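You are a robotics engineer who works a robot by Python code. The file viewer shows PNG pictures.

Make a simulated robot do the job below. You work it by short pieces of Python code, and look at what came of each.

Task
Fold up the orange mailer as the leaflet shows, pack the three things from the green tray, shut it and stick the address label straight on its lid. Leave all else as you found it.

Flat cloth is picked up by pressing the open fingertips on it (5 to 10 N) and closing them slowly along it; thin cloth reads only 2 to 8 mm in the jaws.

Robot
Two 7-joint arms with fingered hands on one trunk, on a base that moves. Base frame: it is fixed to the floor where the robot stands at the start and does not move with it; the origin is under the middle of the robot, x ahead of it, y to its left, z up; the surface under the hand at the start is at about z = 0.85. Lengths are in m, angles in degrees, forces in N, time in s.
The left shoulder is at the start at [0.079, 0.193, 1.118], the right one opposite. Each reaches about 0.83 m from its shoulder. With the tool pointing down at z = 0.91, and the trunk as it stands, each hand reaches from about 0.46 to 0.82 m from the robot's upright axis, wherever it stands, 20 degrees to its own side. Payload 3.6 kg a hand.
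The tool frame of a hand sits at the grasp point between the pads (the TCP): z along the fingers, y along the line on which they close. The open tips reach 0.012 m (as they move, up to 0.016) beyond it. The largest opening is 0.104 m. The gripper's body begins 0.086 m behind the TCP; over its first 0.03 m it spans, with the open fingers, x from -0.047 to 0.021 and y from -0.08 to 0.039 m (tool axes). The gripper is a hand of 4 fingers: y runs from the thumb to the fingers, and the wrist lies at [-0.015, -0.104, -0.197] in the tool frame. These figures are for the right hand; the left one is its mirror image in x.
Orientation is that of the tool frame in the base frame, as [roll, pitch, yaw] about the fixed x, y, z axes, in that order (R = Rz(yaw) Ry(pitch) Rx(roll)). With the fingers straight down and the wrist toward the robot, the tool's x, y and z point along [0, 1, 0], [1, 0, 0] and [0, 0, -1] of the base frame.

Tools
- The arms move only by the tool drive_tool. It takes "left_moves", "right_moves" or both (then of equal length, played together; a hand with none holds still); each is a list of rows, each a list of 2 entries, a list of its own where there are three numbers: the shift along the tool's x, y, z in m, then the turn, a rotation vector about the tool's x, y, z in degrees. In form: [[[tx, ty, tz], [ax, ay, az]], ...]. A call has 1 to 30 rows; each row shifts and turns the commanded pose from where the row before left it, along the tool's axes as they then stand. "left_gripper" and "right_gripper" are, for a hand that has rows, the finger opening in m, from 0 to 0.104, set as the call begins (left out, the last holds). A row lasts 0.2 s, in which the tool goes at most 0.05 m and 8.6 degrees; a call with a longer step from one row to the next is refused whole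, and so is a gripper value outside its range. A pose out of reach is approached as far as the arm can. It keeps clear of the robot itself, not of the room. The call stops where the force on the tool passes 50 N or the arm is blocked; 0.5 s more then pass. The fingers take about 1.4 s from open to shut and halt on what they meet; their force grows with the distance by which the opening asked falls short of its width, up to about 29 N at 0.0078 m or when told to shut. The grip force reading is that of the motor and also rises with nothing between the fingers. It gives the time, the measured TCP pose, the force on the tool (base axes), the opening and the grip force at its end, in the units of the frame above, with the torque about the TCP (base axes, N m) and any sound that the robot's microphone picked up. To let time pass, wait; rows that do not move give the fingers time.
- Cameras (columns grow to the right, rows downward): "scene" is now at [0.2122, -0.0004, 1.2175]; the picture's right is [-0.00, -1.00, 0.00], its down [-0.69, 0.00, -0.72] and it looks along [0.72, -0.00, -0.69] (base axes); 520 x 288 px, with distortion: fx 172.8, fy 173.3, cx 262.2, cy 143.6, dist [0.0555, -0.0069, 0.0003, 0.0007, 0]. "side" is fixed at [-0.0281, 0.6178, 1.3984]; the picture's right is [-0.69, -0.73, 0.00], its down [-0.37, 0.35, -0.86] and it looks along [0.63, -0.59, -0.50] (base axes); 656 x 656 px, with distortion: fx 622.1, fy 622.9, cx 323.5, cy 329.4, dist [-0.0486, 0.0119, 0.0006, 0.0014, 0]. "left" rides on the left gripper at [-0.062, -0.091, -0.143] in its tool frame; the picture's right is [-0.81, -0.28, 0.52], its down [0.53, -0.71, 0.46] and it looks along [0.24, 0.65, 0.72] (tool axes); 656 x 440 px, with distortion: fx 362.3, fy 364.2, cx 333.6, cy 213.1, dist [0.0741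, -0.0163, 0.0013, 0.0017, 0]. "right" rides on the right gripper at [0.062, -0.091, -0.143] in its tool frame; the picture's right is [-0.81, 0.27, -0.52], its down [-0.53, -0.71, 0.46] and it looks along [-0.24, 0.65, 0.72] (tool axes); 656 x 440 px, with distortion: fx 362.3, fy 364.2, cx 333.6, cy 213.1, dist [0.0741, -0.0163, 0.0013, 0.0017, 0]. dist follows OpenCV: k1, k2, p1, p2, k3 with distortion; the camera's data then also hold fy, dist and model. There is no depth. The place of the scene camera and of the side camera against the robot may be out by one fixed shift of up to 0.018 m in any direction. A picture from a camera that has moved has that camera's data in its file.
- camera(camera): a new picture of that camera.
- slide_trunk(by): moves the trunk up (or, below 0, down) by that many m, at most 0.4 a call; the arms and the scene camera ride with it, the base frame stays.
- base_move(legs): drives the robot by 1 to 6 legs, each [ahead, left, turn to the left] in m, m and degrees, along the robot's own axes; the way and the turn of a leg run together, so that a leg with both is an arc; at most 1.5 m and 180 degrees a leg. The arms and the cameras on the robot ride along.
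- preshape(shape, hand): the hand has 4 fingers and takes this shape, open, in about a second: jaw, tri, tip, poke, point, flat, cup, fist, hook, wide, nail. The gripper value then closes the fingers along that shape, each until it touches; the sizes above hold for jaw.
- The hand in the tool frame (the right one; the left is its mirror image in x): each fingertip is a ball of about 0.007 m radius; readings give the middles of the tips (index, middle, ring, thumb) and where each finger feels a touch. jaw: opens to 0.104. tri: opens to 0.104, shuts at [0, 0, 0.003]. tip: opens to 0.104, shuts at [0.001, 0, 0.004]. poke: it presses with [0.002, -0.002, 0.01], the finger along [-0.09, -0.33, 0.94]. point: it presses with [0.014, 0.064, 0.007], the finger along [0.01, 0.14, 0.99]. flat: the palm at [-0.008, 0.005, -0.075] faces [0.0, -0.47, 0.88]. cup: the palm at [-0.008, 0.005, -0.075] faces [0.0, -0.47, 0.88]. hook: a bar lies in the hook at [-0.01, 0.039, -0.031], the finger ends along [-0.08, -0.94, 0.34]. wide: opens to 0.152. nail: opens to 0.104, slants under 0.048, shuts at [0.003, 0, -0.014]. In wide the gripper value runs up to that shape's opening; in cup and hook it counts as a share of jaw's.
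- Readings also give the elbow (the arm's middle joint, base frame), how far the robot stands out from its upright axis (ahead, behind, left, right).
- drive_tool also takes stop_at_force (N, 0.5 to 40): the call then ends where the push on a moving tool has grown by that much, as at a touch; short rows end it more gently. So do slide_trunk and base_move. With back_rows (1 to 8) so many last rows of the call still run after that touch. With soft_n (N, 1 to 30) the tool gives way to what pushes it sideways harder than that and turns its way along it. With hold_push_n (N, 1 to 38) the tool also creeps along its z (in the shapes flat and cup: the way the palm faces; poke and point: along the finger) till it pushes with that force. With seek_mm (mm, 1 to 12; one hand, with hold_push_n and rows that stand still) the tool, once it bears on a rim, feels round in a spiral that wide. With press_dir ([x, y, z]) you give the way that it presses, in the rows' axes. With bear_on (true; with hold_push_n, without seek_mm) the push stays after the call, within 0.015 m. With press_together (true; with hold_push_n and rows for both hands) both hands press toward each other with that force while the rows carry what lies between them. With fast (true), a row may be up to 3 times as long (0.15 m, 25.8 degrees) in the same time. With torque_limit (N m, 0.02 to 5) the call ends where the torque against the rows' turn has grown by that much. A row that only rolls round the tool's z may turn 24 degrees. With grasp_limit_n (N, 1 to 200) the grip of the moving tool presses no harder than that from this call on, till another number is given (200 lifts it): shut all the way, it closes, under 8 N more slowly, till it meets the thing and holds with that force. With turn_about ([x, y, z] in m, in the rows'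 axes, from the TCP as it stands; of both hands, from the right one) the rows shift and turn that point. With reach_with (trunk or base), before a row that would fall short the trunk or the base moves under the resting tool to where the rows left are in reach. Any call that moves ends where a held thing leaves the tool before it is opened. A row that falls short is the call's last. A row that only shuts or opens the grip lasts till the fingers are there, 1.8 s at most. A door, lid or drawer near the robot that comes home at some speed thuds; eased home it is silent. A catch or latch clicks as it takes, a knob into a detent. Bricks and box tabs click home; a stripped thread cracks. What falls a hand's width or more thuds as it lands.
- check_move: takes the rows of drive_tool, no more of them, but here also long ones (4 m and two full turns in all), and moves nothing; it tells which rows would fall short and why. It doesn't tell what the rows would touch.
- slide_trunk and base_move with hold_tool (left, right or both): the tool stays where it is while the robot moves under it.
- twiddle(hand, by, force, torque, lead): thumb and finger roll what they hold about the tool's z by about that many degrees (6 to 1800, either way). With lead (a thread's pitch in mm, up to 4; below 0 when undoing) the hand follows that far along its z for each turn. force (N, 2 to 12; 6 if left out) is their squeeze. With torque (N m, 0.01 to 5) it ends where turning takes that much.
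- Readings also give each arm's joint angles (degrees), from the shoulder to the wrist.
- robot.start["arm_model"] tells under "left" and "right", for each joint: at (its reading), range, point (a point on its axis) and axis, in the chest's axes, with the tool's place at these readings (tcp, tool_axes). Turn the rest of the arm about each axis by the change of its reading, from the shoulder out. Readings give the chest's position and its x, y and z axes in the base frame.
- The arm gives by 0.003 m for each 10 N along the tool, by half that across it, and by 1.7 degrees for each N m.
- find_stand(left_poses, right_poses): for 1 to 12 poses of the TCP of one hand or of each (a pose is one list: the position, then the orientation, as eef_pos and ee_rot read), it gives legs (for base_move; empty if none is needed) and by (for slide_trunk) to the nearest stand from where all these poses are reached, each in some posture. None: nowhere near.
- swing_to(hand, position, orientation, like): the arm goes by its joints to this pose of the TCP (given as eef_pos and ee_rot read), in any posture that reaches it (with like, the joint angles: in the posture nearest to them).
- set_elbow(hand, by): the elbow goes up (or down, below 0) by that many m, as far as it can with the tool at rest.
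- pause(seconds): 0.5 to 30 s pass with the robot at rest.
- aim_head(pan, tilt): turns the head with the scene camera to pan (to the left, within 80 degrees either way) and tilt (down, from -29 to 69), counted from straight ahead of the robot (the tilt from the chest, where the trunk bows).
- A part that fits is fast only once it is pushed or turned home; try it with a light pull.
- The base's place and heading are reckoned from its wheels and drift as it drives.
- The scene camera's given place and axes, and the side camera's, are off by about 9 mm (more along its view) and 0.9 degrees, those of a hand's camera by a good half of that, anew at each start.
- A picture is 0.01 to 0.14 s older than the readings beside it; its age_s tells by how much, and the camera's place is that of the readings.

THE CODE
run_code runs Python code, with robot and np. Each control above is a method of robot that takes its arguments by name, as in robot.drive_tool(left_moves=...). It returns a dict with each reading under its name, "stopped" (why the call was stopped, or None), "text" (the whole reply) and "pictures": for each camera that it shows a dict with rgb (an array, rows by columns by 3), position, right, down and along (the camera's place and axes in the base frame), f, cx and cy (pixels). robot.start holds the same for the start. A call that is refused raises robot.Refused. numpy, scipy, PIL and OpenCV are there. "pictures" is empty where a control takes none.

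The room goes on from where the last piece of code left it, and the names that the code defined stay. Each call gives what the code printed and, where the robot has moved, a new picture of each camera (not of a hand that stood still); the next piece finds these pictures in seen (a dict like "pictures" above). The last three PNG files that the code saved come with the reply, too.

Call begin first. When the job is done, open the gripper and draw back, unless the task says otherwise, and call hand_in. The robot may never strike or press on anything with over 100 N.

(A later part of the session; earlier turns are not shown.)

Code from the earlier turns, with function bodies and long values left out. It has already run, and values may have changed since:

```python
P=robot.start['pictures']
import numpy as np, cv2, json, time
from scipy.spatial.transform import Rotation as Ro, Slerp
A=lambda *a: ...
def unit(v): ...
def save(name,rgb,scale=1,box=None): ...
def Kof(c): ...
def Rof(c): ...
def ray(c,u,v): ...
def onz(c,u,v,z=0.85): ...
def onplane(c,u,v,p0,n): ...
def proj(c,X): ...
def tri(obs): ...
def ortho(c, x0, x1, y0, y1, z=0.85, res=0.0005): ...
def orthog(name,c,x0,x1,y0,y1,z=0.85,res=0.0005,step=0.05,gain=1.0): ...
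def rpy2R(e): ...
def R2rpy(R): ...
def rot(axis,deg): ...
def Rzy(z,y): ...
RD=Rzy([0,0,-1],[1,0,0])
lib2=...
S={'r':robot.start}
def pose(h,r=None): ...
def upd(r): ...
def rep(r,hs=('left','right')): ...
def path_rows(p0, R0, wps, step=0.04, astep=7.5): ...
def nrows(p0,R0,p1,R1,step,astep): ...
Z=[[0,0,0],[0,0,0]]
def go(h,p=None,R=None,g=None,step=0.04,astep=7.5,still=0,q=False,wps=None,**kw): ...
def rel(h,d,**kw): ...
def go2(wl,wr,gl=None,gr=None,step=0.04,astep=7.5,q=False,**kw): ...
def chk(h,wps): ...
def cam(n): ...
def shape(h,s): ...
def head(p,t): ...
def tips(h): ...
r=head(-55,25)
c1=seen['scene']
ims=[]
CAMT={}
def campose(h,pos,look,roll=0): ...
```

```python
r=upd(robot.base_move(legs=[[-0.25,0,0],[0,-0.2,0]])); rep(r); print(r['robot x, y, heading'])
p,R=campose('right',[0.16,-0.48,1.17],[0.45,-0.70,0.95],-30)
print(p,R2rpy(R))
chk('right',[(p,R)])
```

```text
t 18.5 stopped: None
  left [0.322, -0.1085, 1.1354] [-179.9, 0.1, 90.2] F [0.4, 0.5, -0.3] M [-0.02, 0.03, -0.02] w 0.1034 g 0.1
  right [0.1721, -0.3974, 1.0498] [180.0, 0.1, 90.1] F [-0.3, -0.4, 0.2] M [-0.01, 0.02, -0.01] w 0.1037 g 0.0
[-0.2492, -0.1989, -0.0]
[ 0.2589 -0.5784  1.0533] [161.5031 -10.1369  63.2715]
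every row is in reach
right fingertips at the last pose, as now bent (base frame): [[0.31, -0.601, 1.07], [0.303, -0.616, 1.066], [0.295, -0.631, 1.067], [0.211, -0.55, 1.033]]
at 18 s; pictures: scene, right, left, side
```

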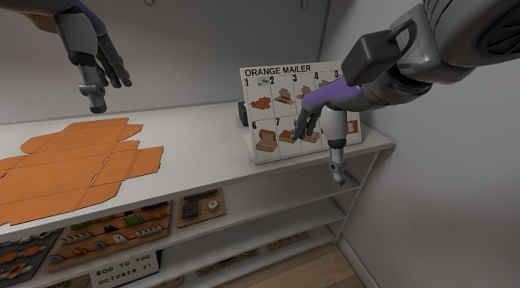

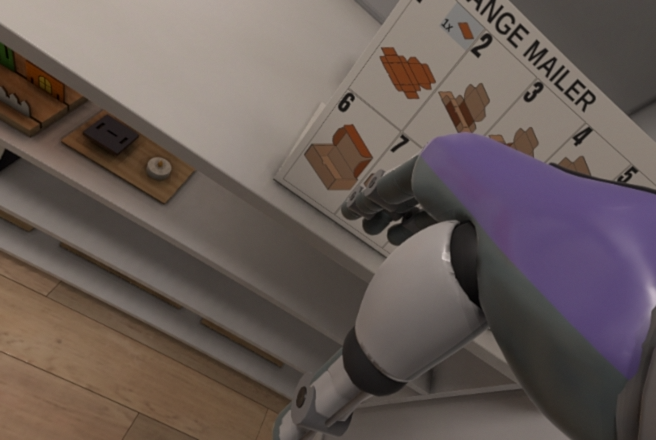

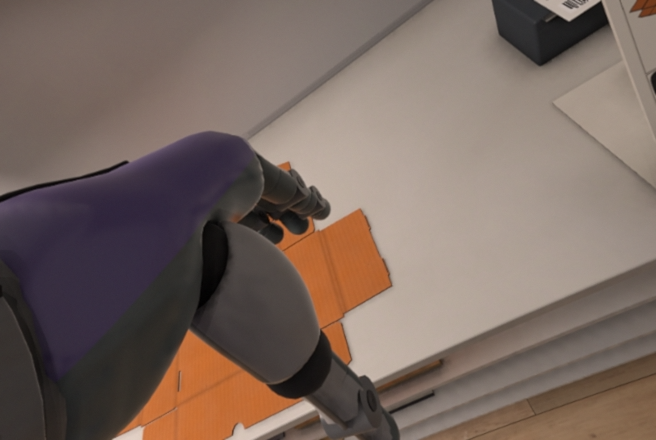

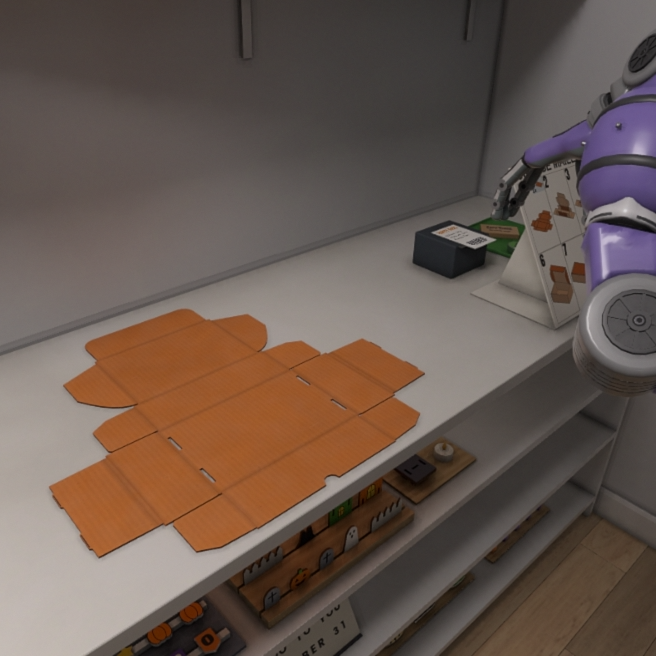

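```python
side0=seen['side']; right0=seen['right']; scene1=seen['scene']
print('TL',tri([(scene1,240,68),(P['side'],400+435/4,120+193/4),(P['scene'],1487/3,159/3)]))
r=go('right',p,R)
cA=r['pictures']['right']
p2,R2=campose('right',[0.18,-0.58,1.15],[0.42,-0.78,0.90],-30)
chk('right',[(p2,R2)])
save('a.png',cA['rgb'],2)
```

```text
TL (array([ 0.5324, -0.3689,  1.1086]), [0.0067, 0.0163, 0.0115])
t 20.1 stopped: None
  right [0.2578, -0.5781, 1.0541] [161.6, -10.2, 63.3] F [-0.5, -0.1, -0.2] M [-0.01, 0.0, 0.01] w 0.1037 g 0.1
  * right joints allow a turn about the tool's z of : [130.0, -220.0]
Traceback (most recent call last):
  File "code7", line 5, in <module>
    cA=r['pictures']['right']
       ~~~~~~~~~~~~~^^^^^^^^^
KeyError: 'right'
at 20 s; pictures: scene, right, side
```

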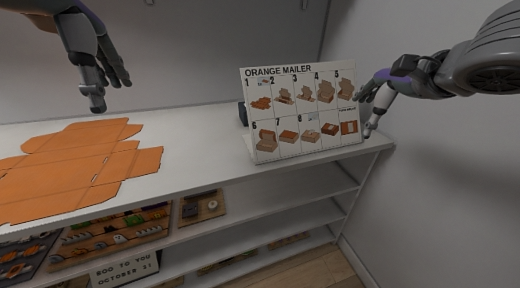

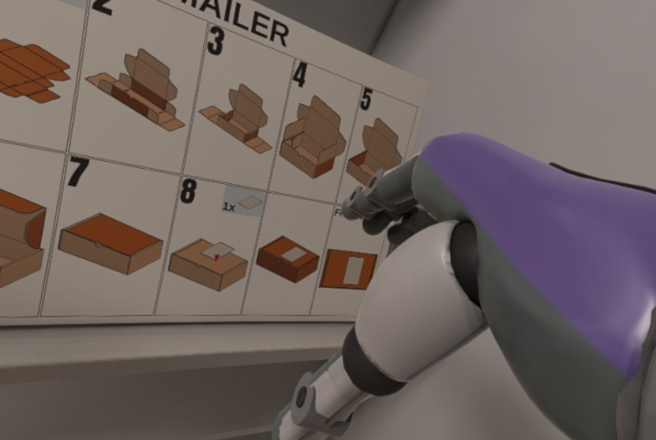

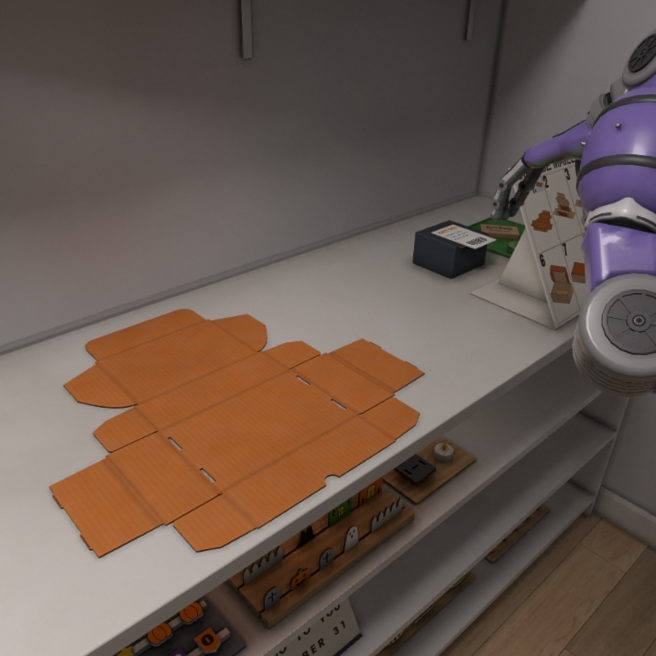

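```python
cA=seen['right']
go('right',p+A(0.055,0.07,0.0),R); cB=cam('right')
go('right',p+A(0.055,-0.09,0.0),R); cC=cam('right')
def burst(n,k=4):
    cs=[cam(n) for i in range(k)]; c=dict(cs[0]); c['rgb']=np.mean([x['rgb'].astype(float) for x in cs],0).round().astype(np.uint8); return c
cC=burst('right')
def gain(im,g): return np.clip(im.astype(float)*g,0,255).astype(np.uint8)
save('a.png',gain(cB['rgb'],1.5),3,(0,0,440,400))
save('b.png',gain(cC['rgb'],1.5),3,(0,0,440,400))
```

```text
t 21.1 stopped: None
  right [0.3142, -0.5085, 1.0529] [161.7, -10.1, 63.4] F [-0.6, 1.1, -0.3] M [-0.01, 0.02, 0.0] w 0.1037 g 0.1
  * right joints allow a turn about the tool's z of : [110.0, -50.0]
t 22.3 stopped: None
  right [0.3133, -0.6688, 1.0532] [161.2, -10.3, 63.3] F [0.7, 0.3, 0.4] M [-0.01, 0.03, -0.03] w 0.1037 g 0.2
  * right joints allow a turn about the tool's z of : [160.0, -130.0]
at 22 s; pictures: scene, right, side, a.png, b.png
```

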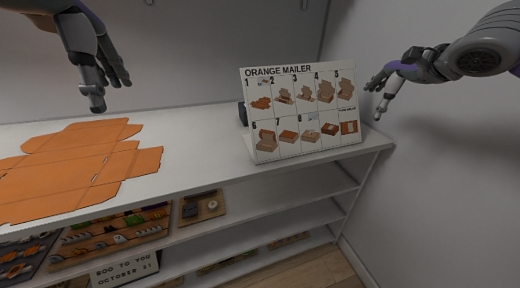

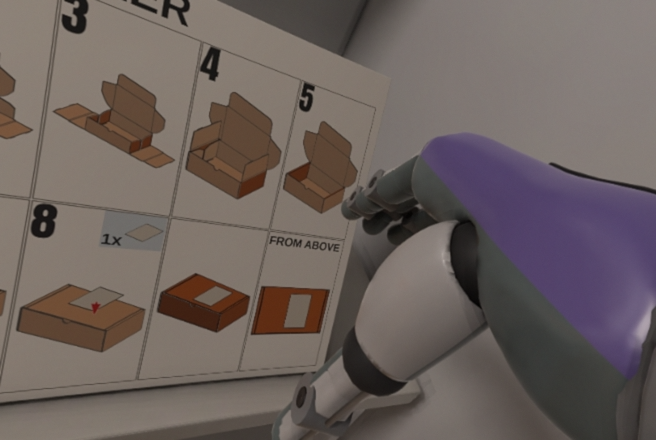

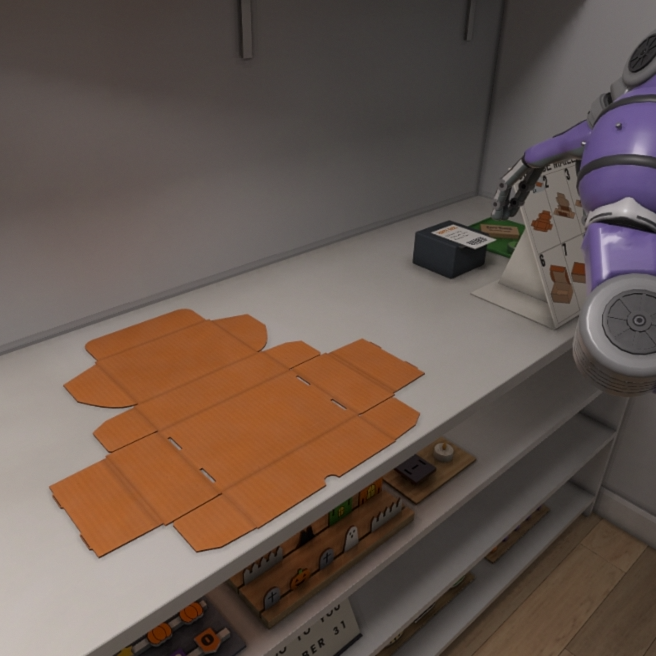

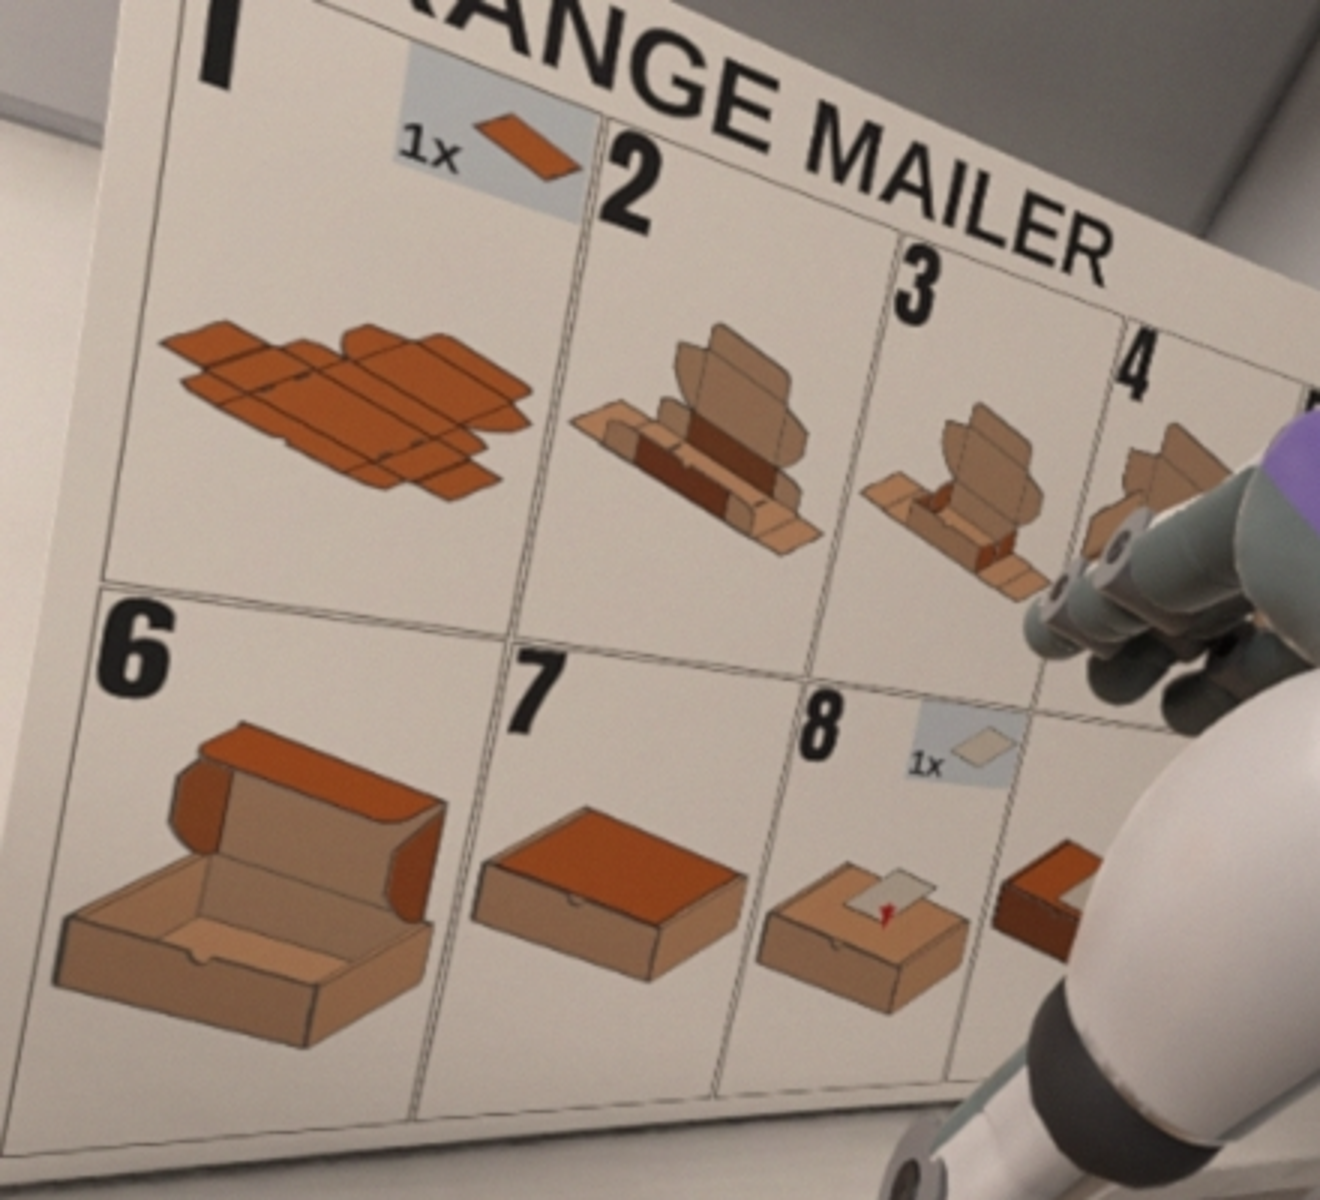

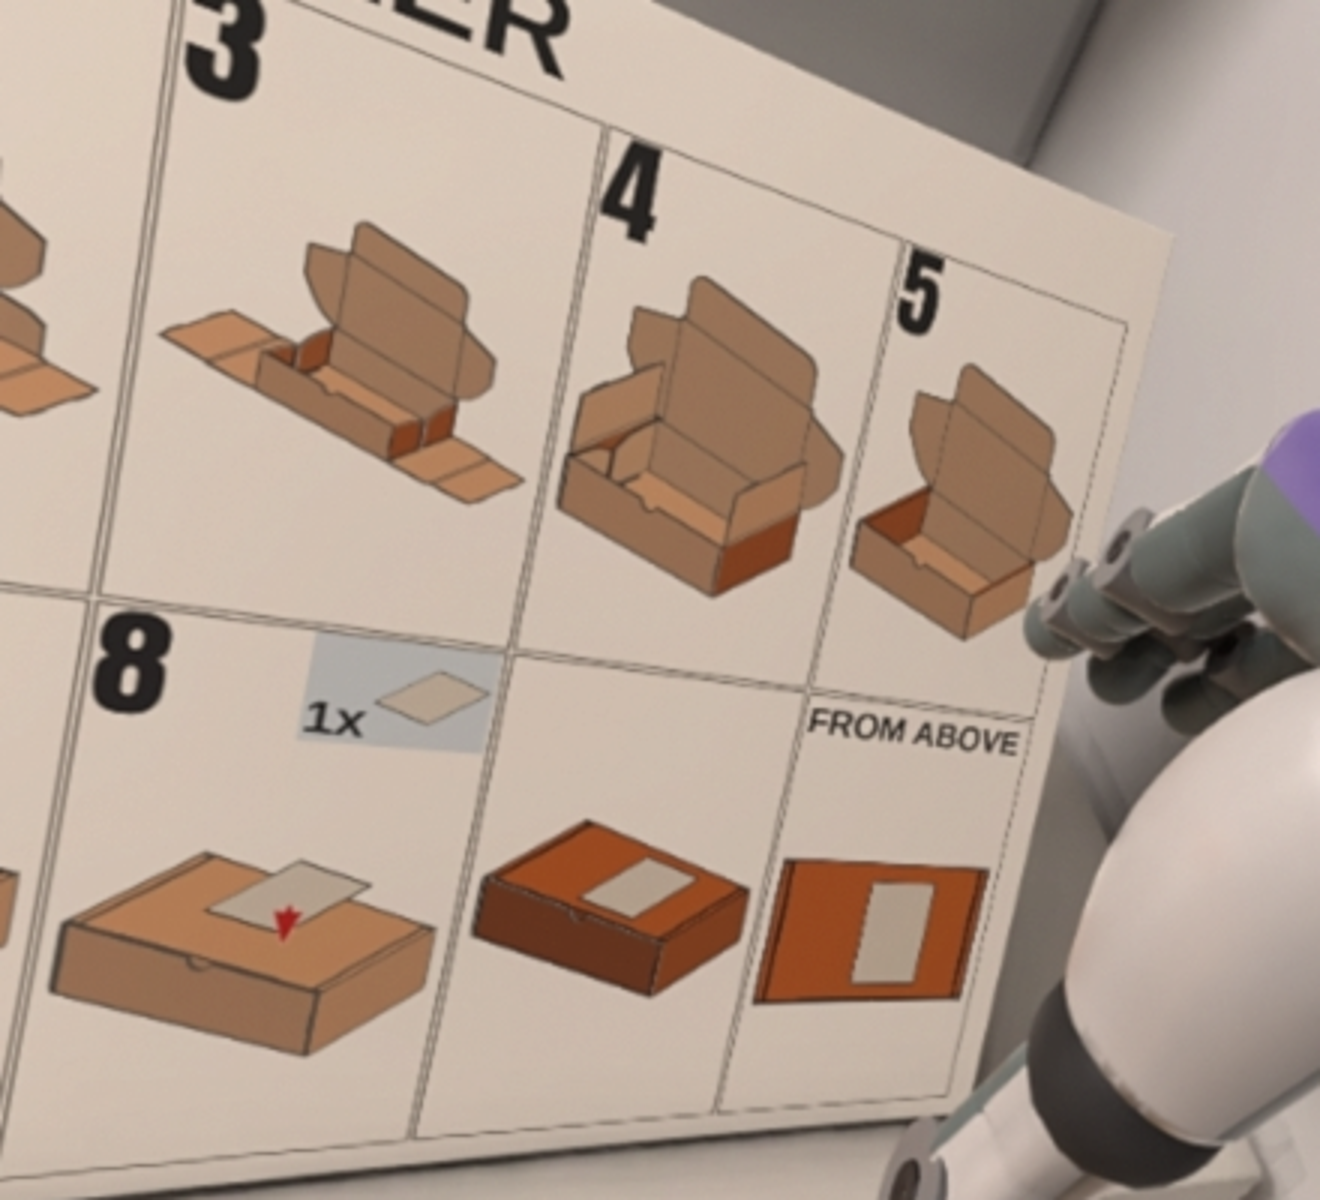

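```python
import pickle
pickle.dump(dict(cA=cA,cB=cB,cC=cC,side0=side0),open('leaf.pkl','wb'))
def und(c,pts): return cv2.undistortPoints(np.array(pts,float).reshape(-1,1,2),Kof(c),np.array(c['dist'])).reshape(-1,2)
bx=(np.array([(785,860),(988,869),(958,998),(754,1002)])+0.5)/3-0.5; lb=(np.array([(872,882),(933,884),(914,984),(852,983)])+0.5)/3-0.5
H,_=cv2.findHomography(und(cC,bx),np.array([[0,0],[0.236,0],[0.236,0.158],[0,0.158]]))
print(cv2.perspectiveTransform(und(cC,lb).reshape(-1,1,2),H).reshape(-1,2))
go('right',[0.25,-0.42,1.15],RD)
go('right',[0.27,-0.36,1.10],RD)
go('left',[0.30,0.0,1.10],RD)
r=upd(robot.base_move(legs=[[0,0.41,0],[0.19,0,0]])); rep(r); print(r['robot x, y, heading'])
head(0,50)
```

```text
[[0.1003 0.0209]
 [0.1724 0.0206]
 [0.1771 0.1402]
 [0.1034 0.1382]]
t 24.2 stopped: None
  right [0.2512, -0.42, 1.1508] [180.0, 0.3, 89.5] F [0.7, -0.2, -1.3] M [-0.01, -0.06, -0.02] w 0.1037 g 0.1
  * right joints allow a turn about the tool's z of : [70.0, -130.0]
t 25.3 stopped: None
  right [0.269, -0.3595, 1.0992] [179.9, -0.2, 90.5] F [0.4, 1.2, -0.1] M [-0.01, 0.03, 0.05] w 0.1037 g 0.0
  * right joints allow a turn about the tool's z of : [50.0, -120.0]
t 26.3 stopped: None
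  left [0.2992, -0.0014, 1.0993] [-180.0, 0.2, 90.1] F [0.4, -0.4, -0.4] M [0.02, -0.01, 0.01] w 0.1034 g 0.1
  * left joints allow a turn about the tool's z of : [120.0, -120.0]
t 32.1 stopped: None
  left [0.4889, 0.4018, 1.0992] [180.0, 0.0, 89.9] F [0.3, -0.1, 0.5] M [0.0, -0.01, -0.05] w 0.1034 g 0.0
  right [0.4568, 0.0445, 1.0991] [179.9, -0.3, 90.3] F [0.2, 0.0, 0.4] M [-0.01, 0.01, -0.05] w 0.1037 g 0.1
[-0.0595, 0.2037, -0.0]
at 33 s; pictures: scene, right, left, side
```

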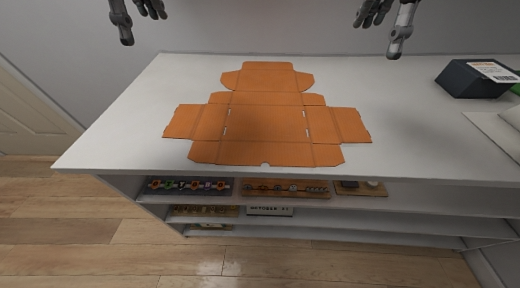

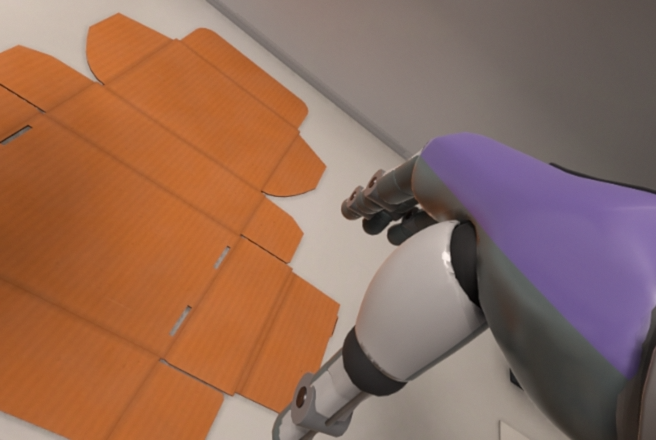

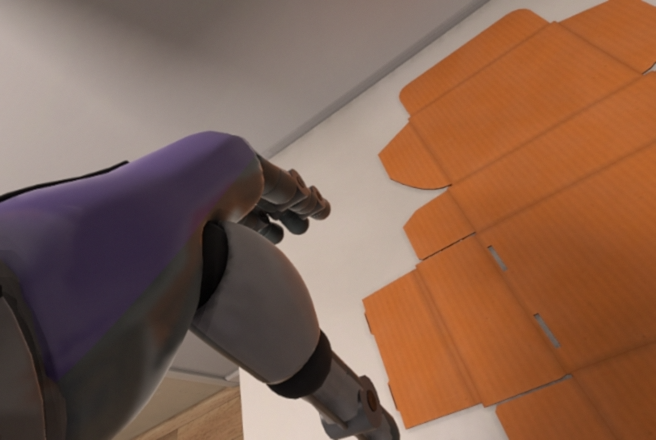

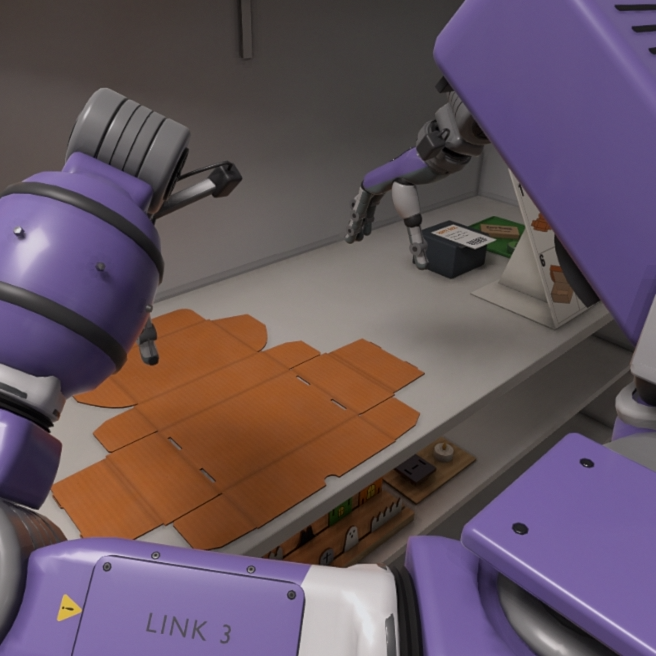

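```python
VIEWS=[]
def grab(n):
    c=burst(n,3); c['name']=n; VIEWS.append(c); return c
grab('left');grab('right');grab('scene');grab('side')
def RY(yaw,pitch=0,roll=0): return rot([0,0,1],yaw)@rot([0,1,0],-pitch)@rot([1,0,0],roll)@RD   # pitch>0: fingers point forward
for p_,R_ in [([0.50,-0.02,1.08],RY(20)),([0.55,0.0,1.12],RY(55,-10)),([0.62,0.06,1.02],RY(30,-10)),([0.46,-0.03,0.98],RY(25,10)),([0.50,-0.10,1.0],RY(35,0))]:
    go('right',p_,R_,q=True); grab('right')
go('right',[0.48,-0.05,1.08],RD,q=True)
for p_,R_ in [([0.50,0.43,1.08],RY(-20)),([0.55,0.41,1.12],RY(-55,-10)),([0.62,0.35,1.02],RY(-30,-10)),([0.46,0.44,0.98],RY(-25,10)),([0.50,0.51,1.0],RY(-35,0))]:
    go('left',p_,R_,q=True); grab('left')
for p_,t_ in [(20,35),(-20,35),(0,30),(0,45)]:
    head(p_,t_); grab('scene')
ims=[v['rgb'] for v in VIEWS if v['name'] in('left','right')]
save('a.png',np.vstack([np.hstack(ims[i*4:i*4+4]) for i in range(3)]),0.6)
orthog('b.png',VIEWS[4],0.35,0.93,-0.1,0.52,res=0.0005,z=0.853)
```

```text
at 52 s; pictures: scene, right, left, side, a.png, b.png
```

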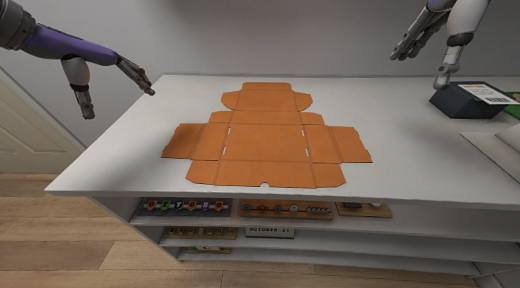

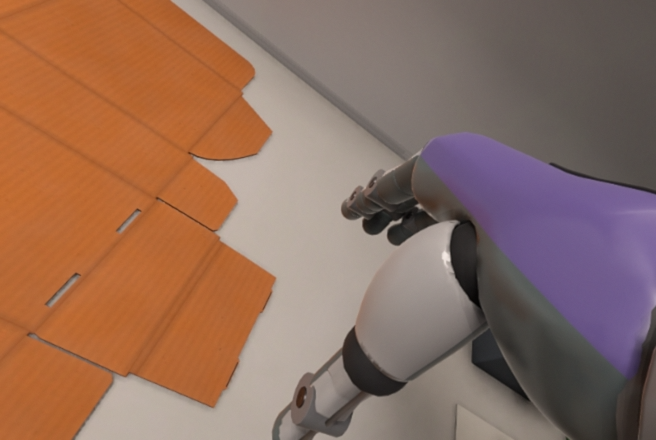

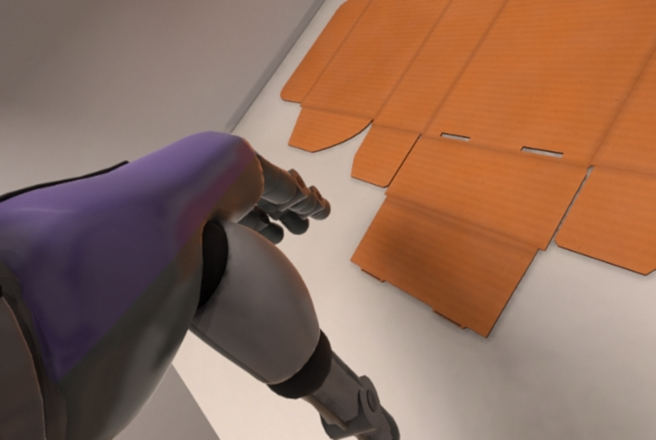

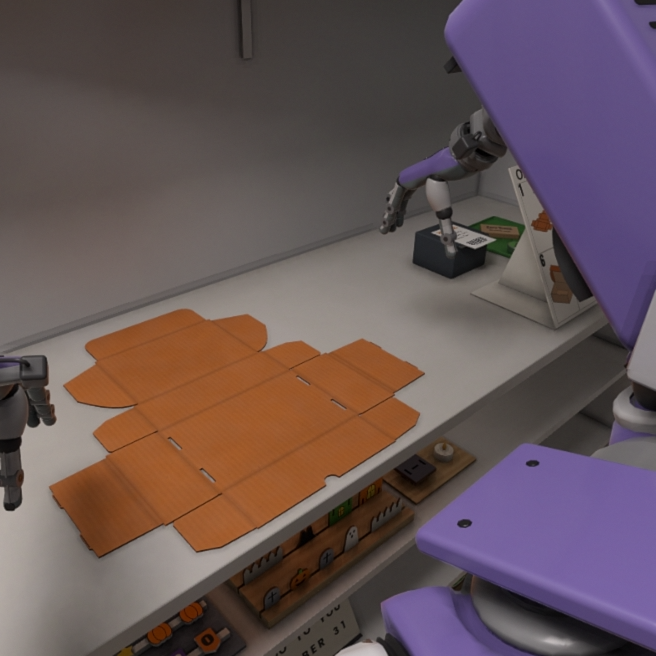

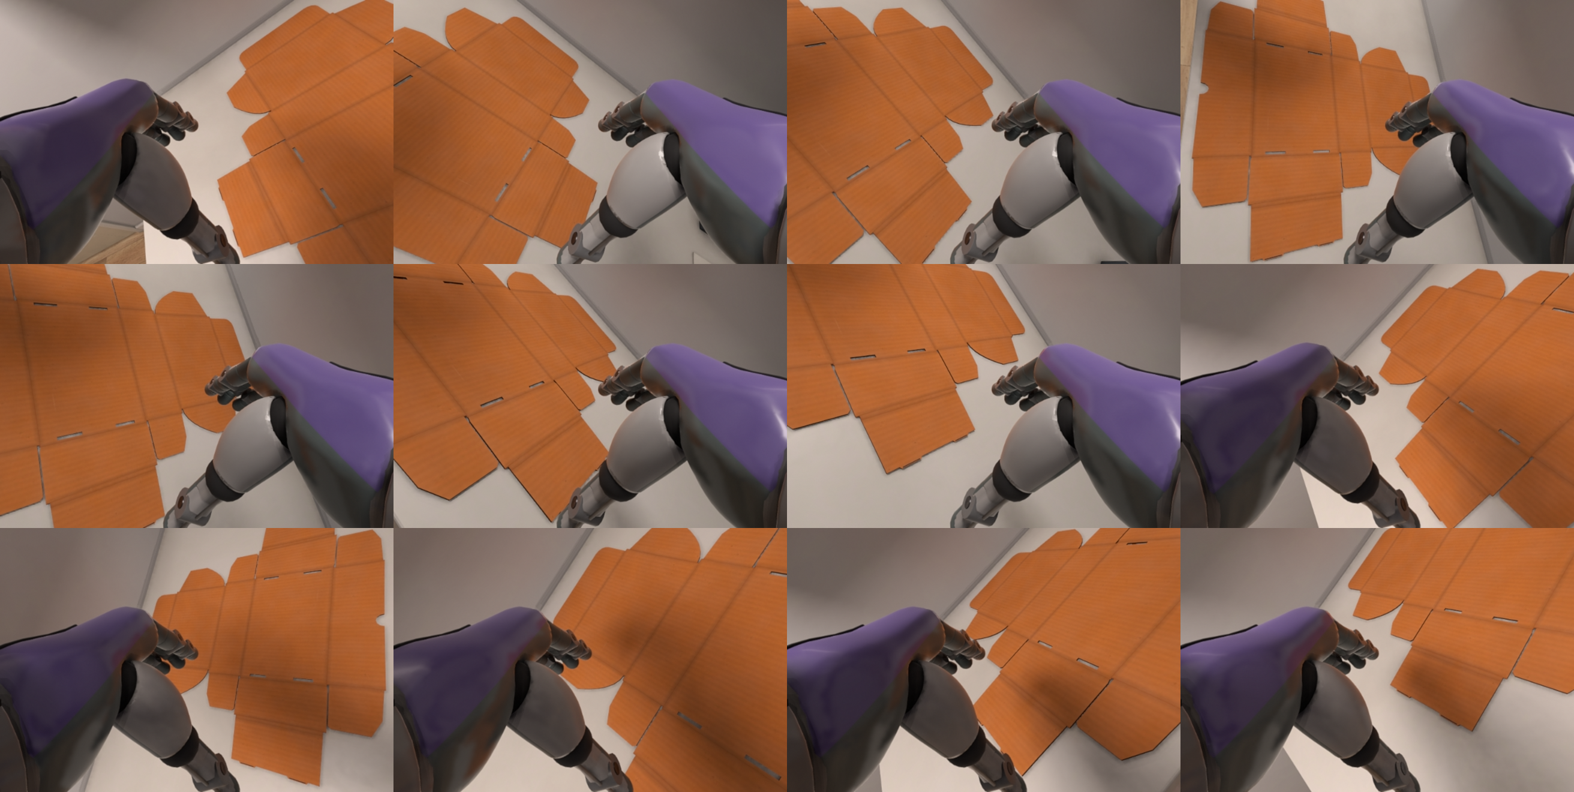

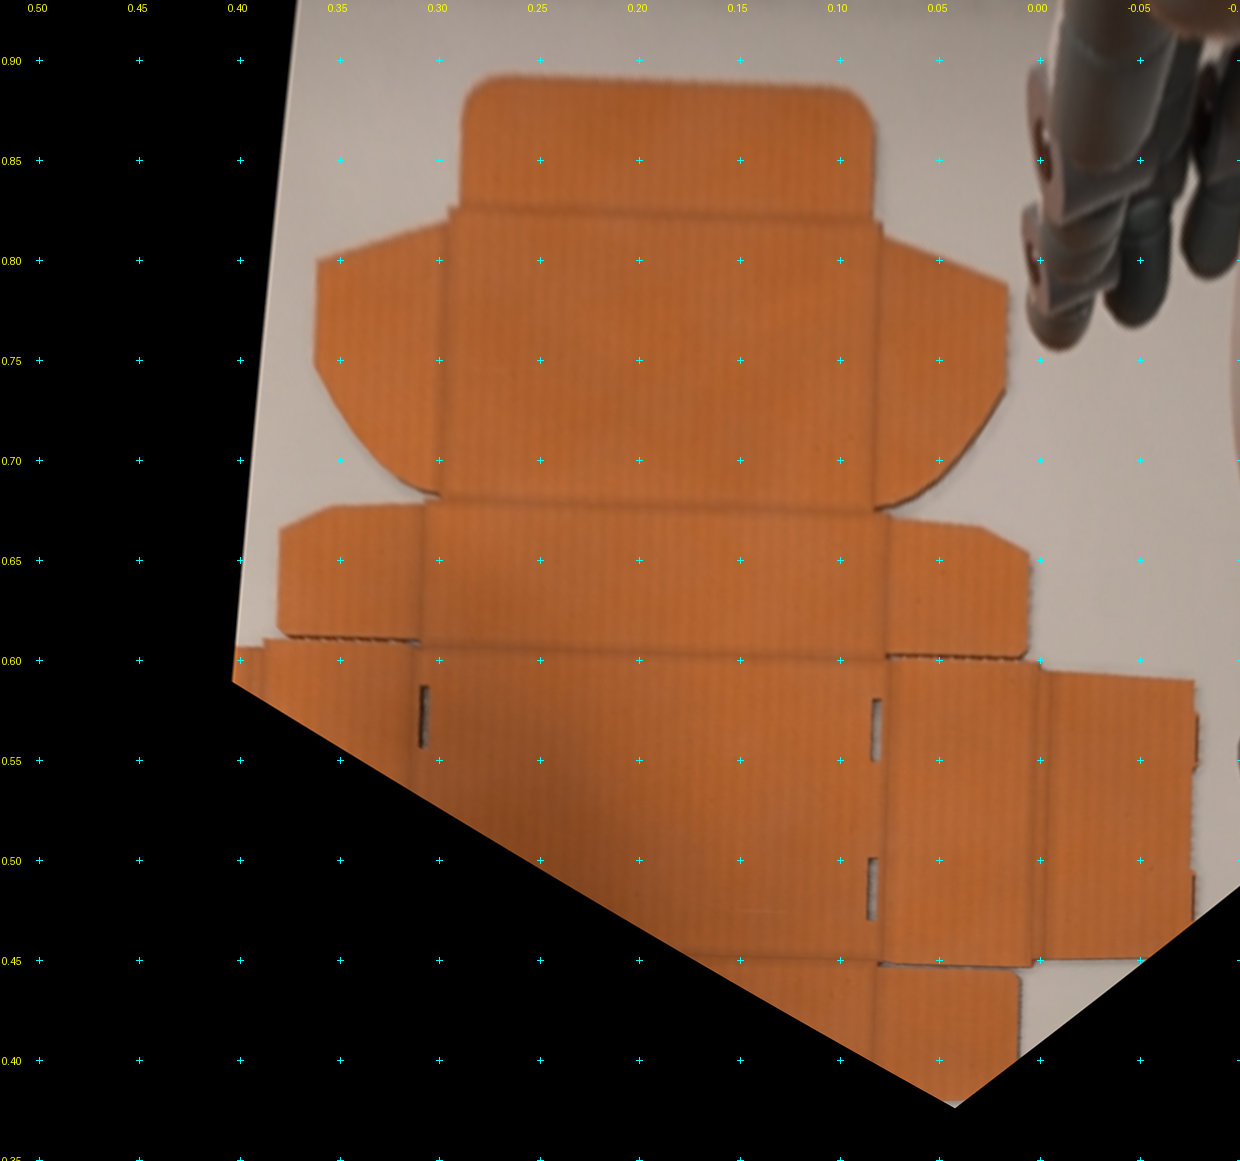

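```python
pickle.dump(VIEWS,open('views.pkl','wb'))
print([(i,v['name']) for i,v in enumerate(VIEWS)])
orthog('a.png',VIEWS[5],0.35,0.70,-0.1,0.52,res=0.0004,z=0.853)
orthog('b.png',VIEWS[10],0.35,0.70,-0.1,0.52,res=0.0004,z=0.853)
save('c.png',VIEWS[13]['rgb'],4,(330,60,656,360))
```

```text
[(0, 'left'), (1, 'right'), (2, 'scene'), (3, 'side'), (4, 'right'), (5, 'right'), (6, 'right'), (7, 'right'), (8, 'right'), (9, 'left'), (10, 'left'), (11, 'left'), (12, 'left'), (13, 'left'), (14, 'scene'), (15, 'scene'), (16, 'scene'), (17, 'scene')]
at 52 s; pictures: a.png, b.png, c.png
```

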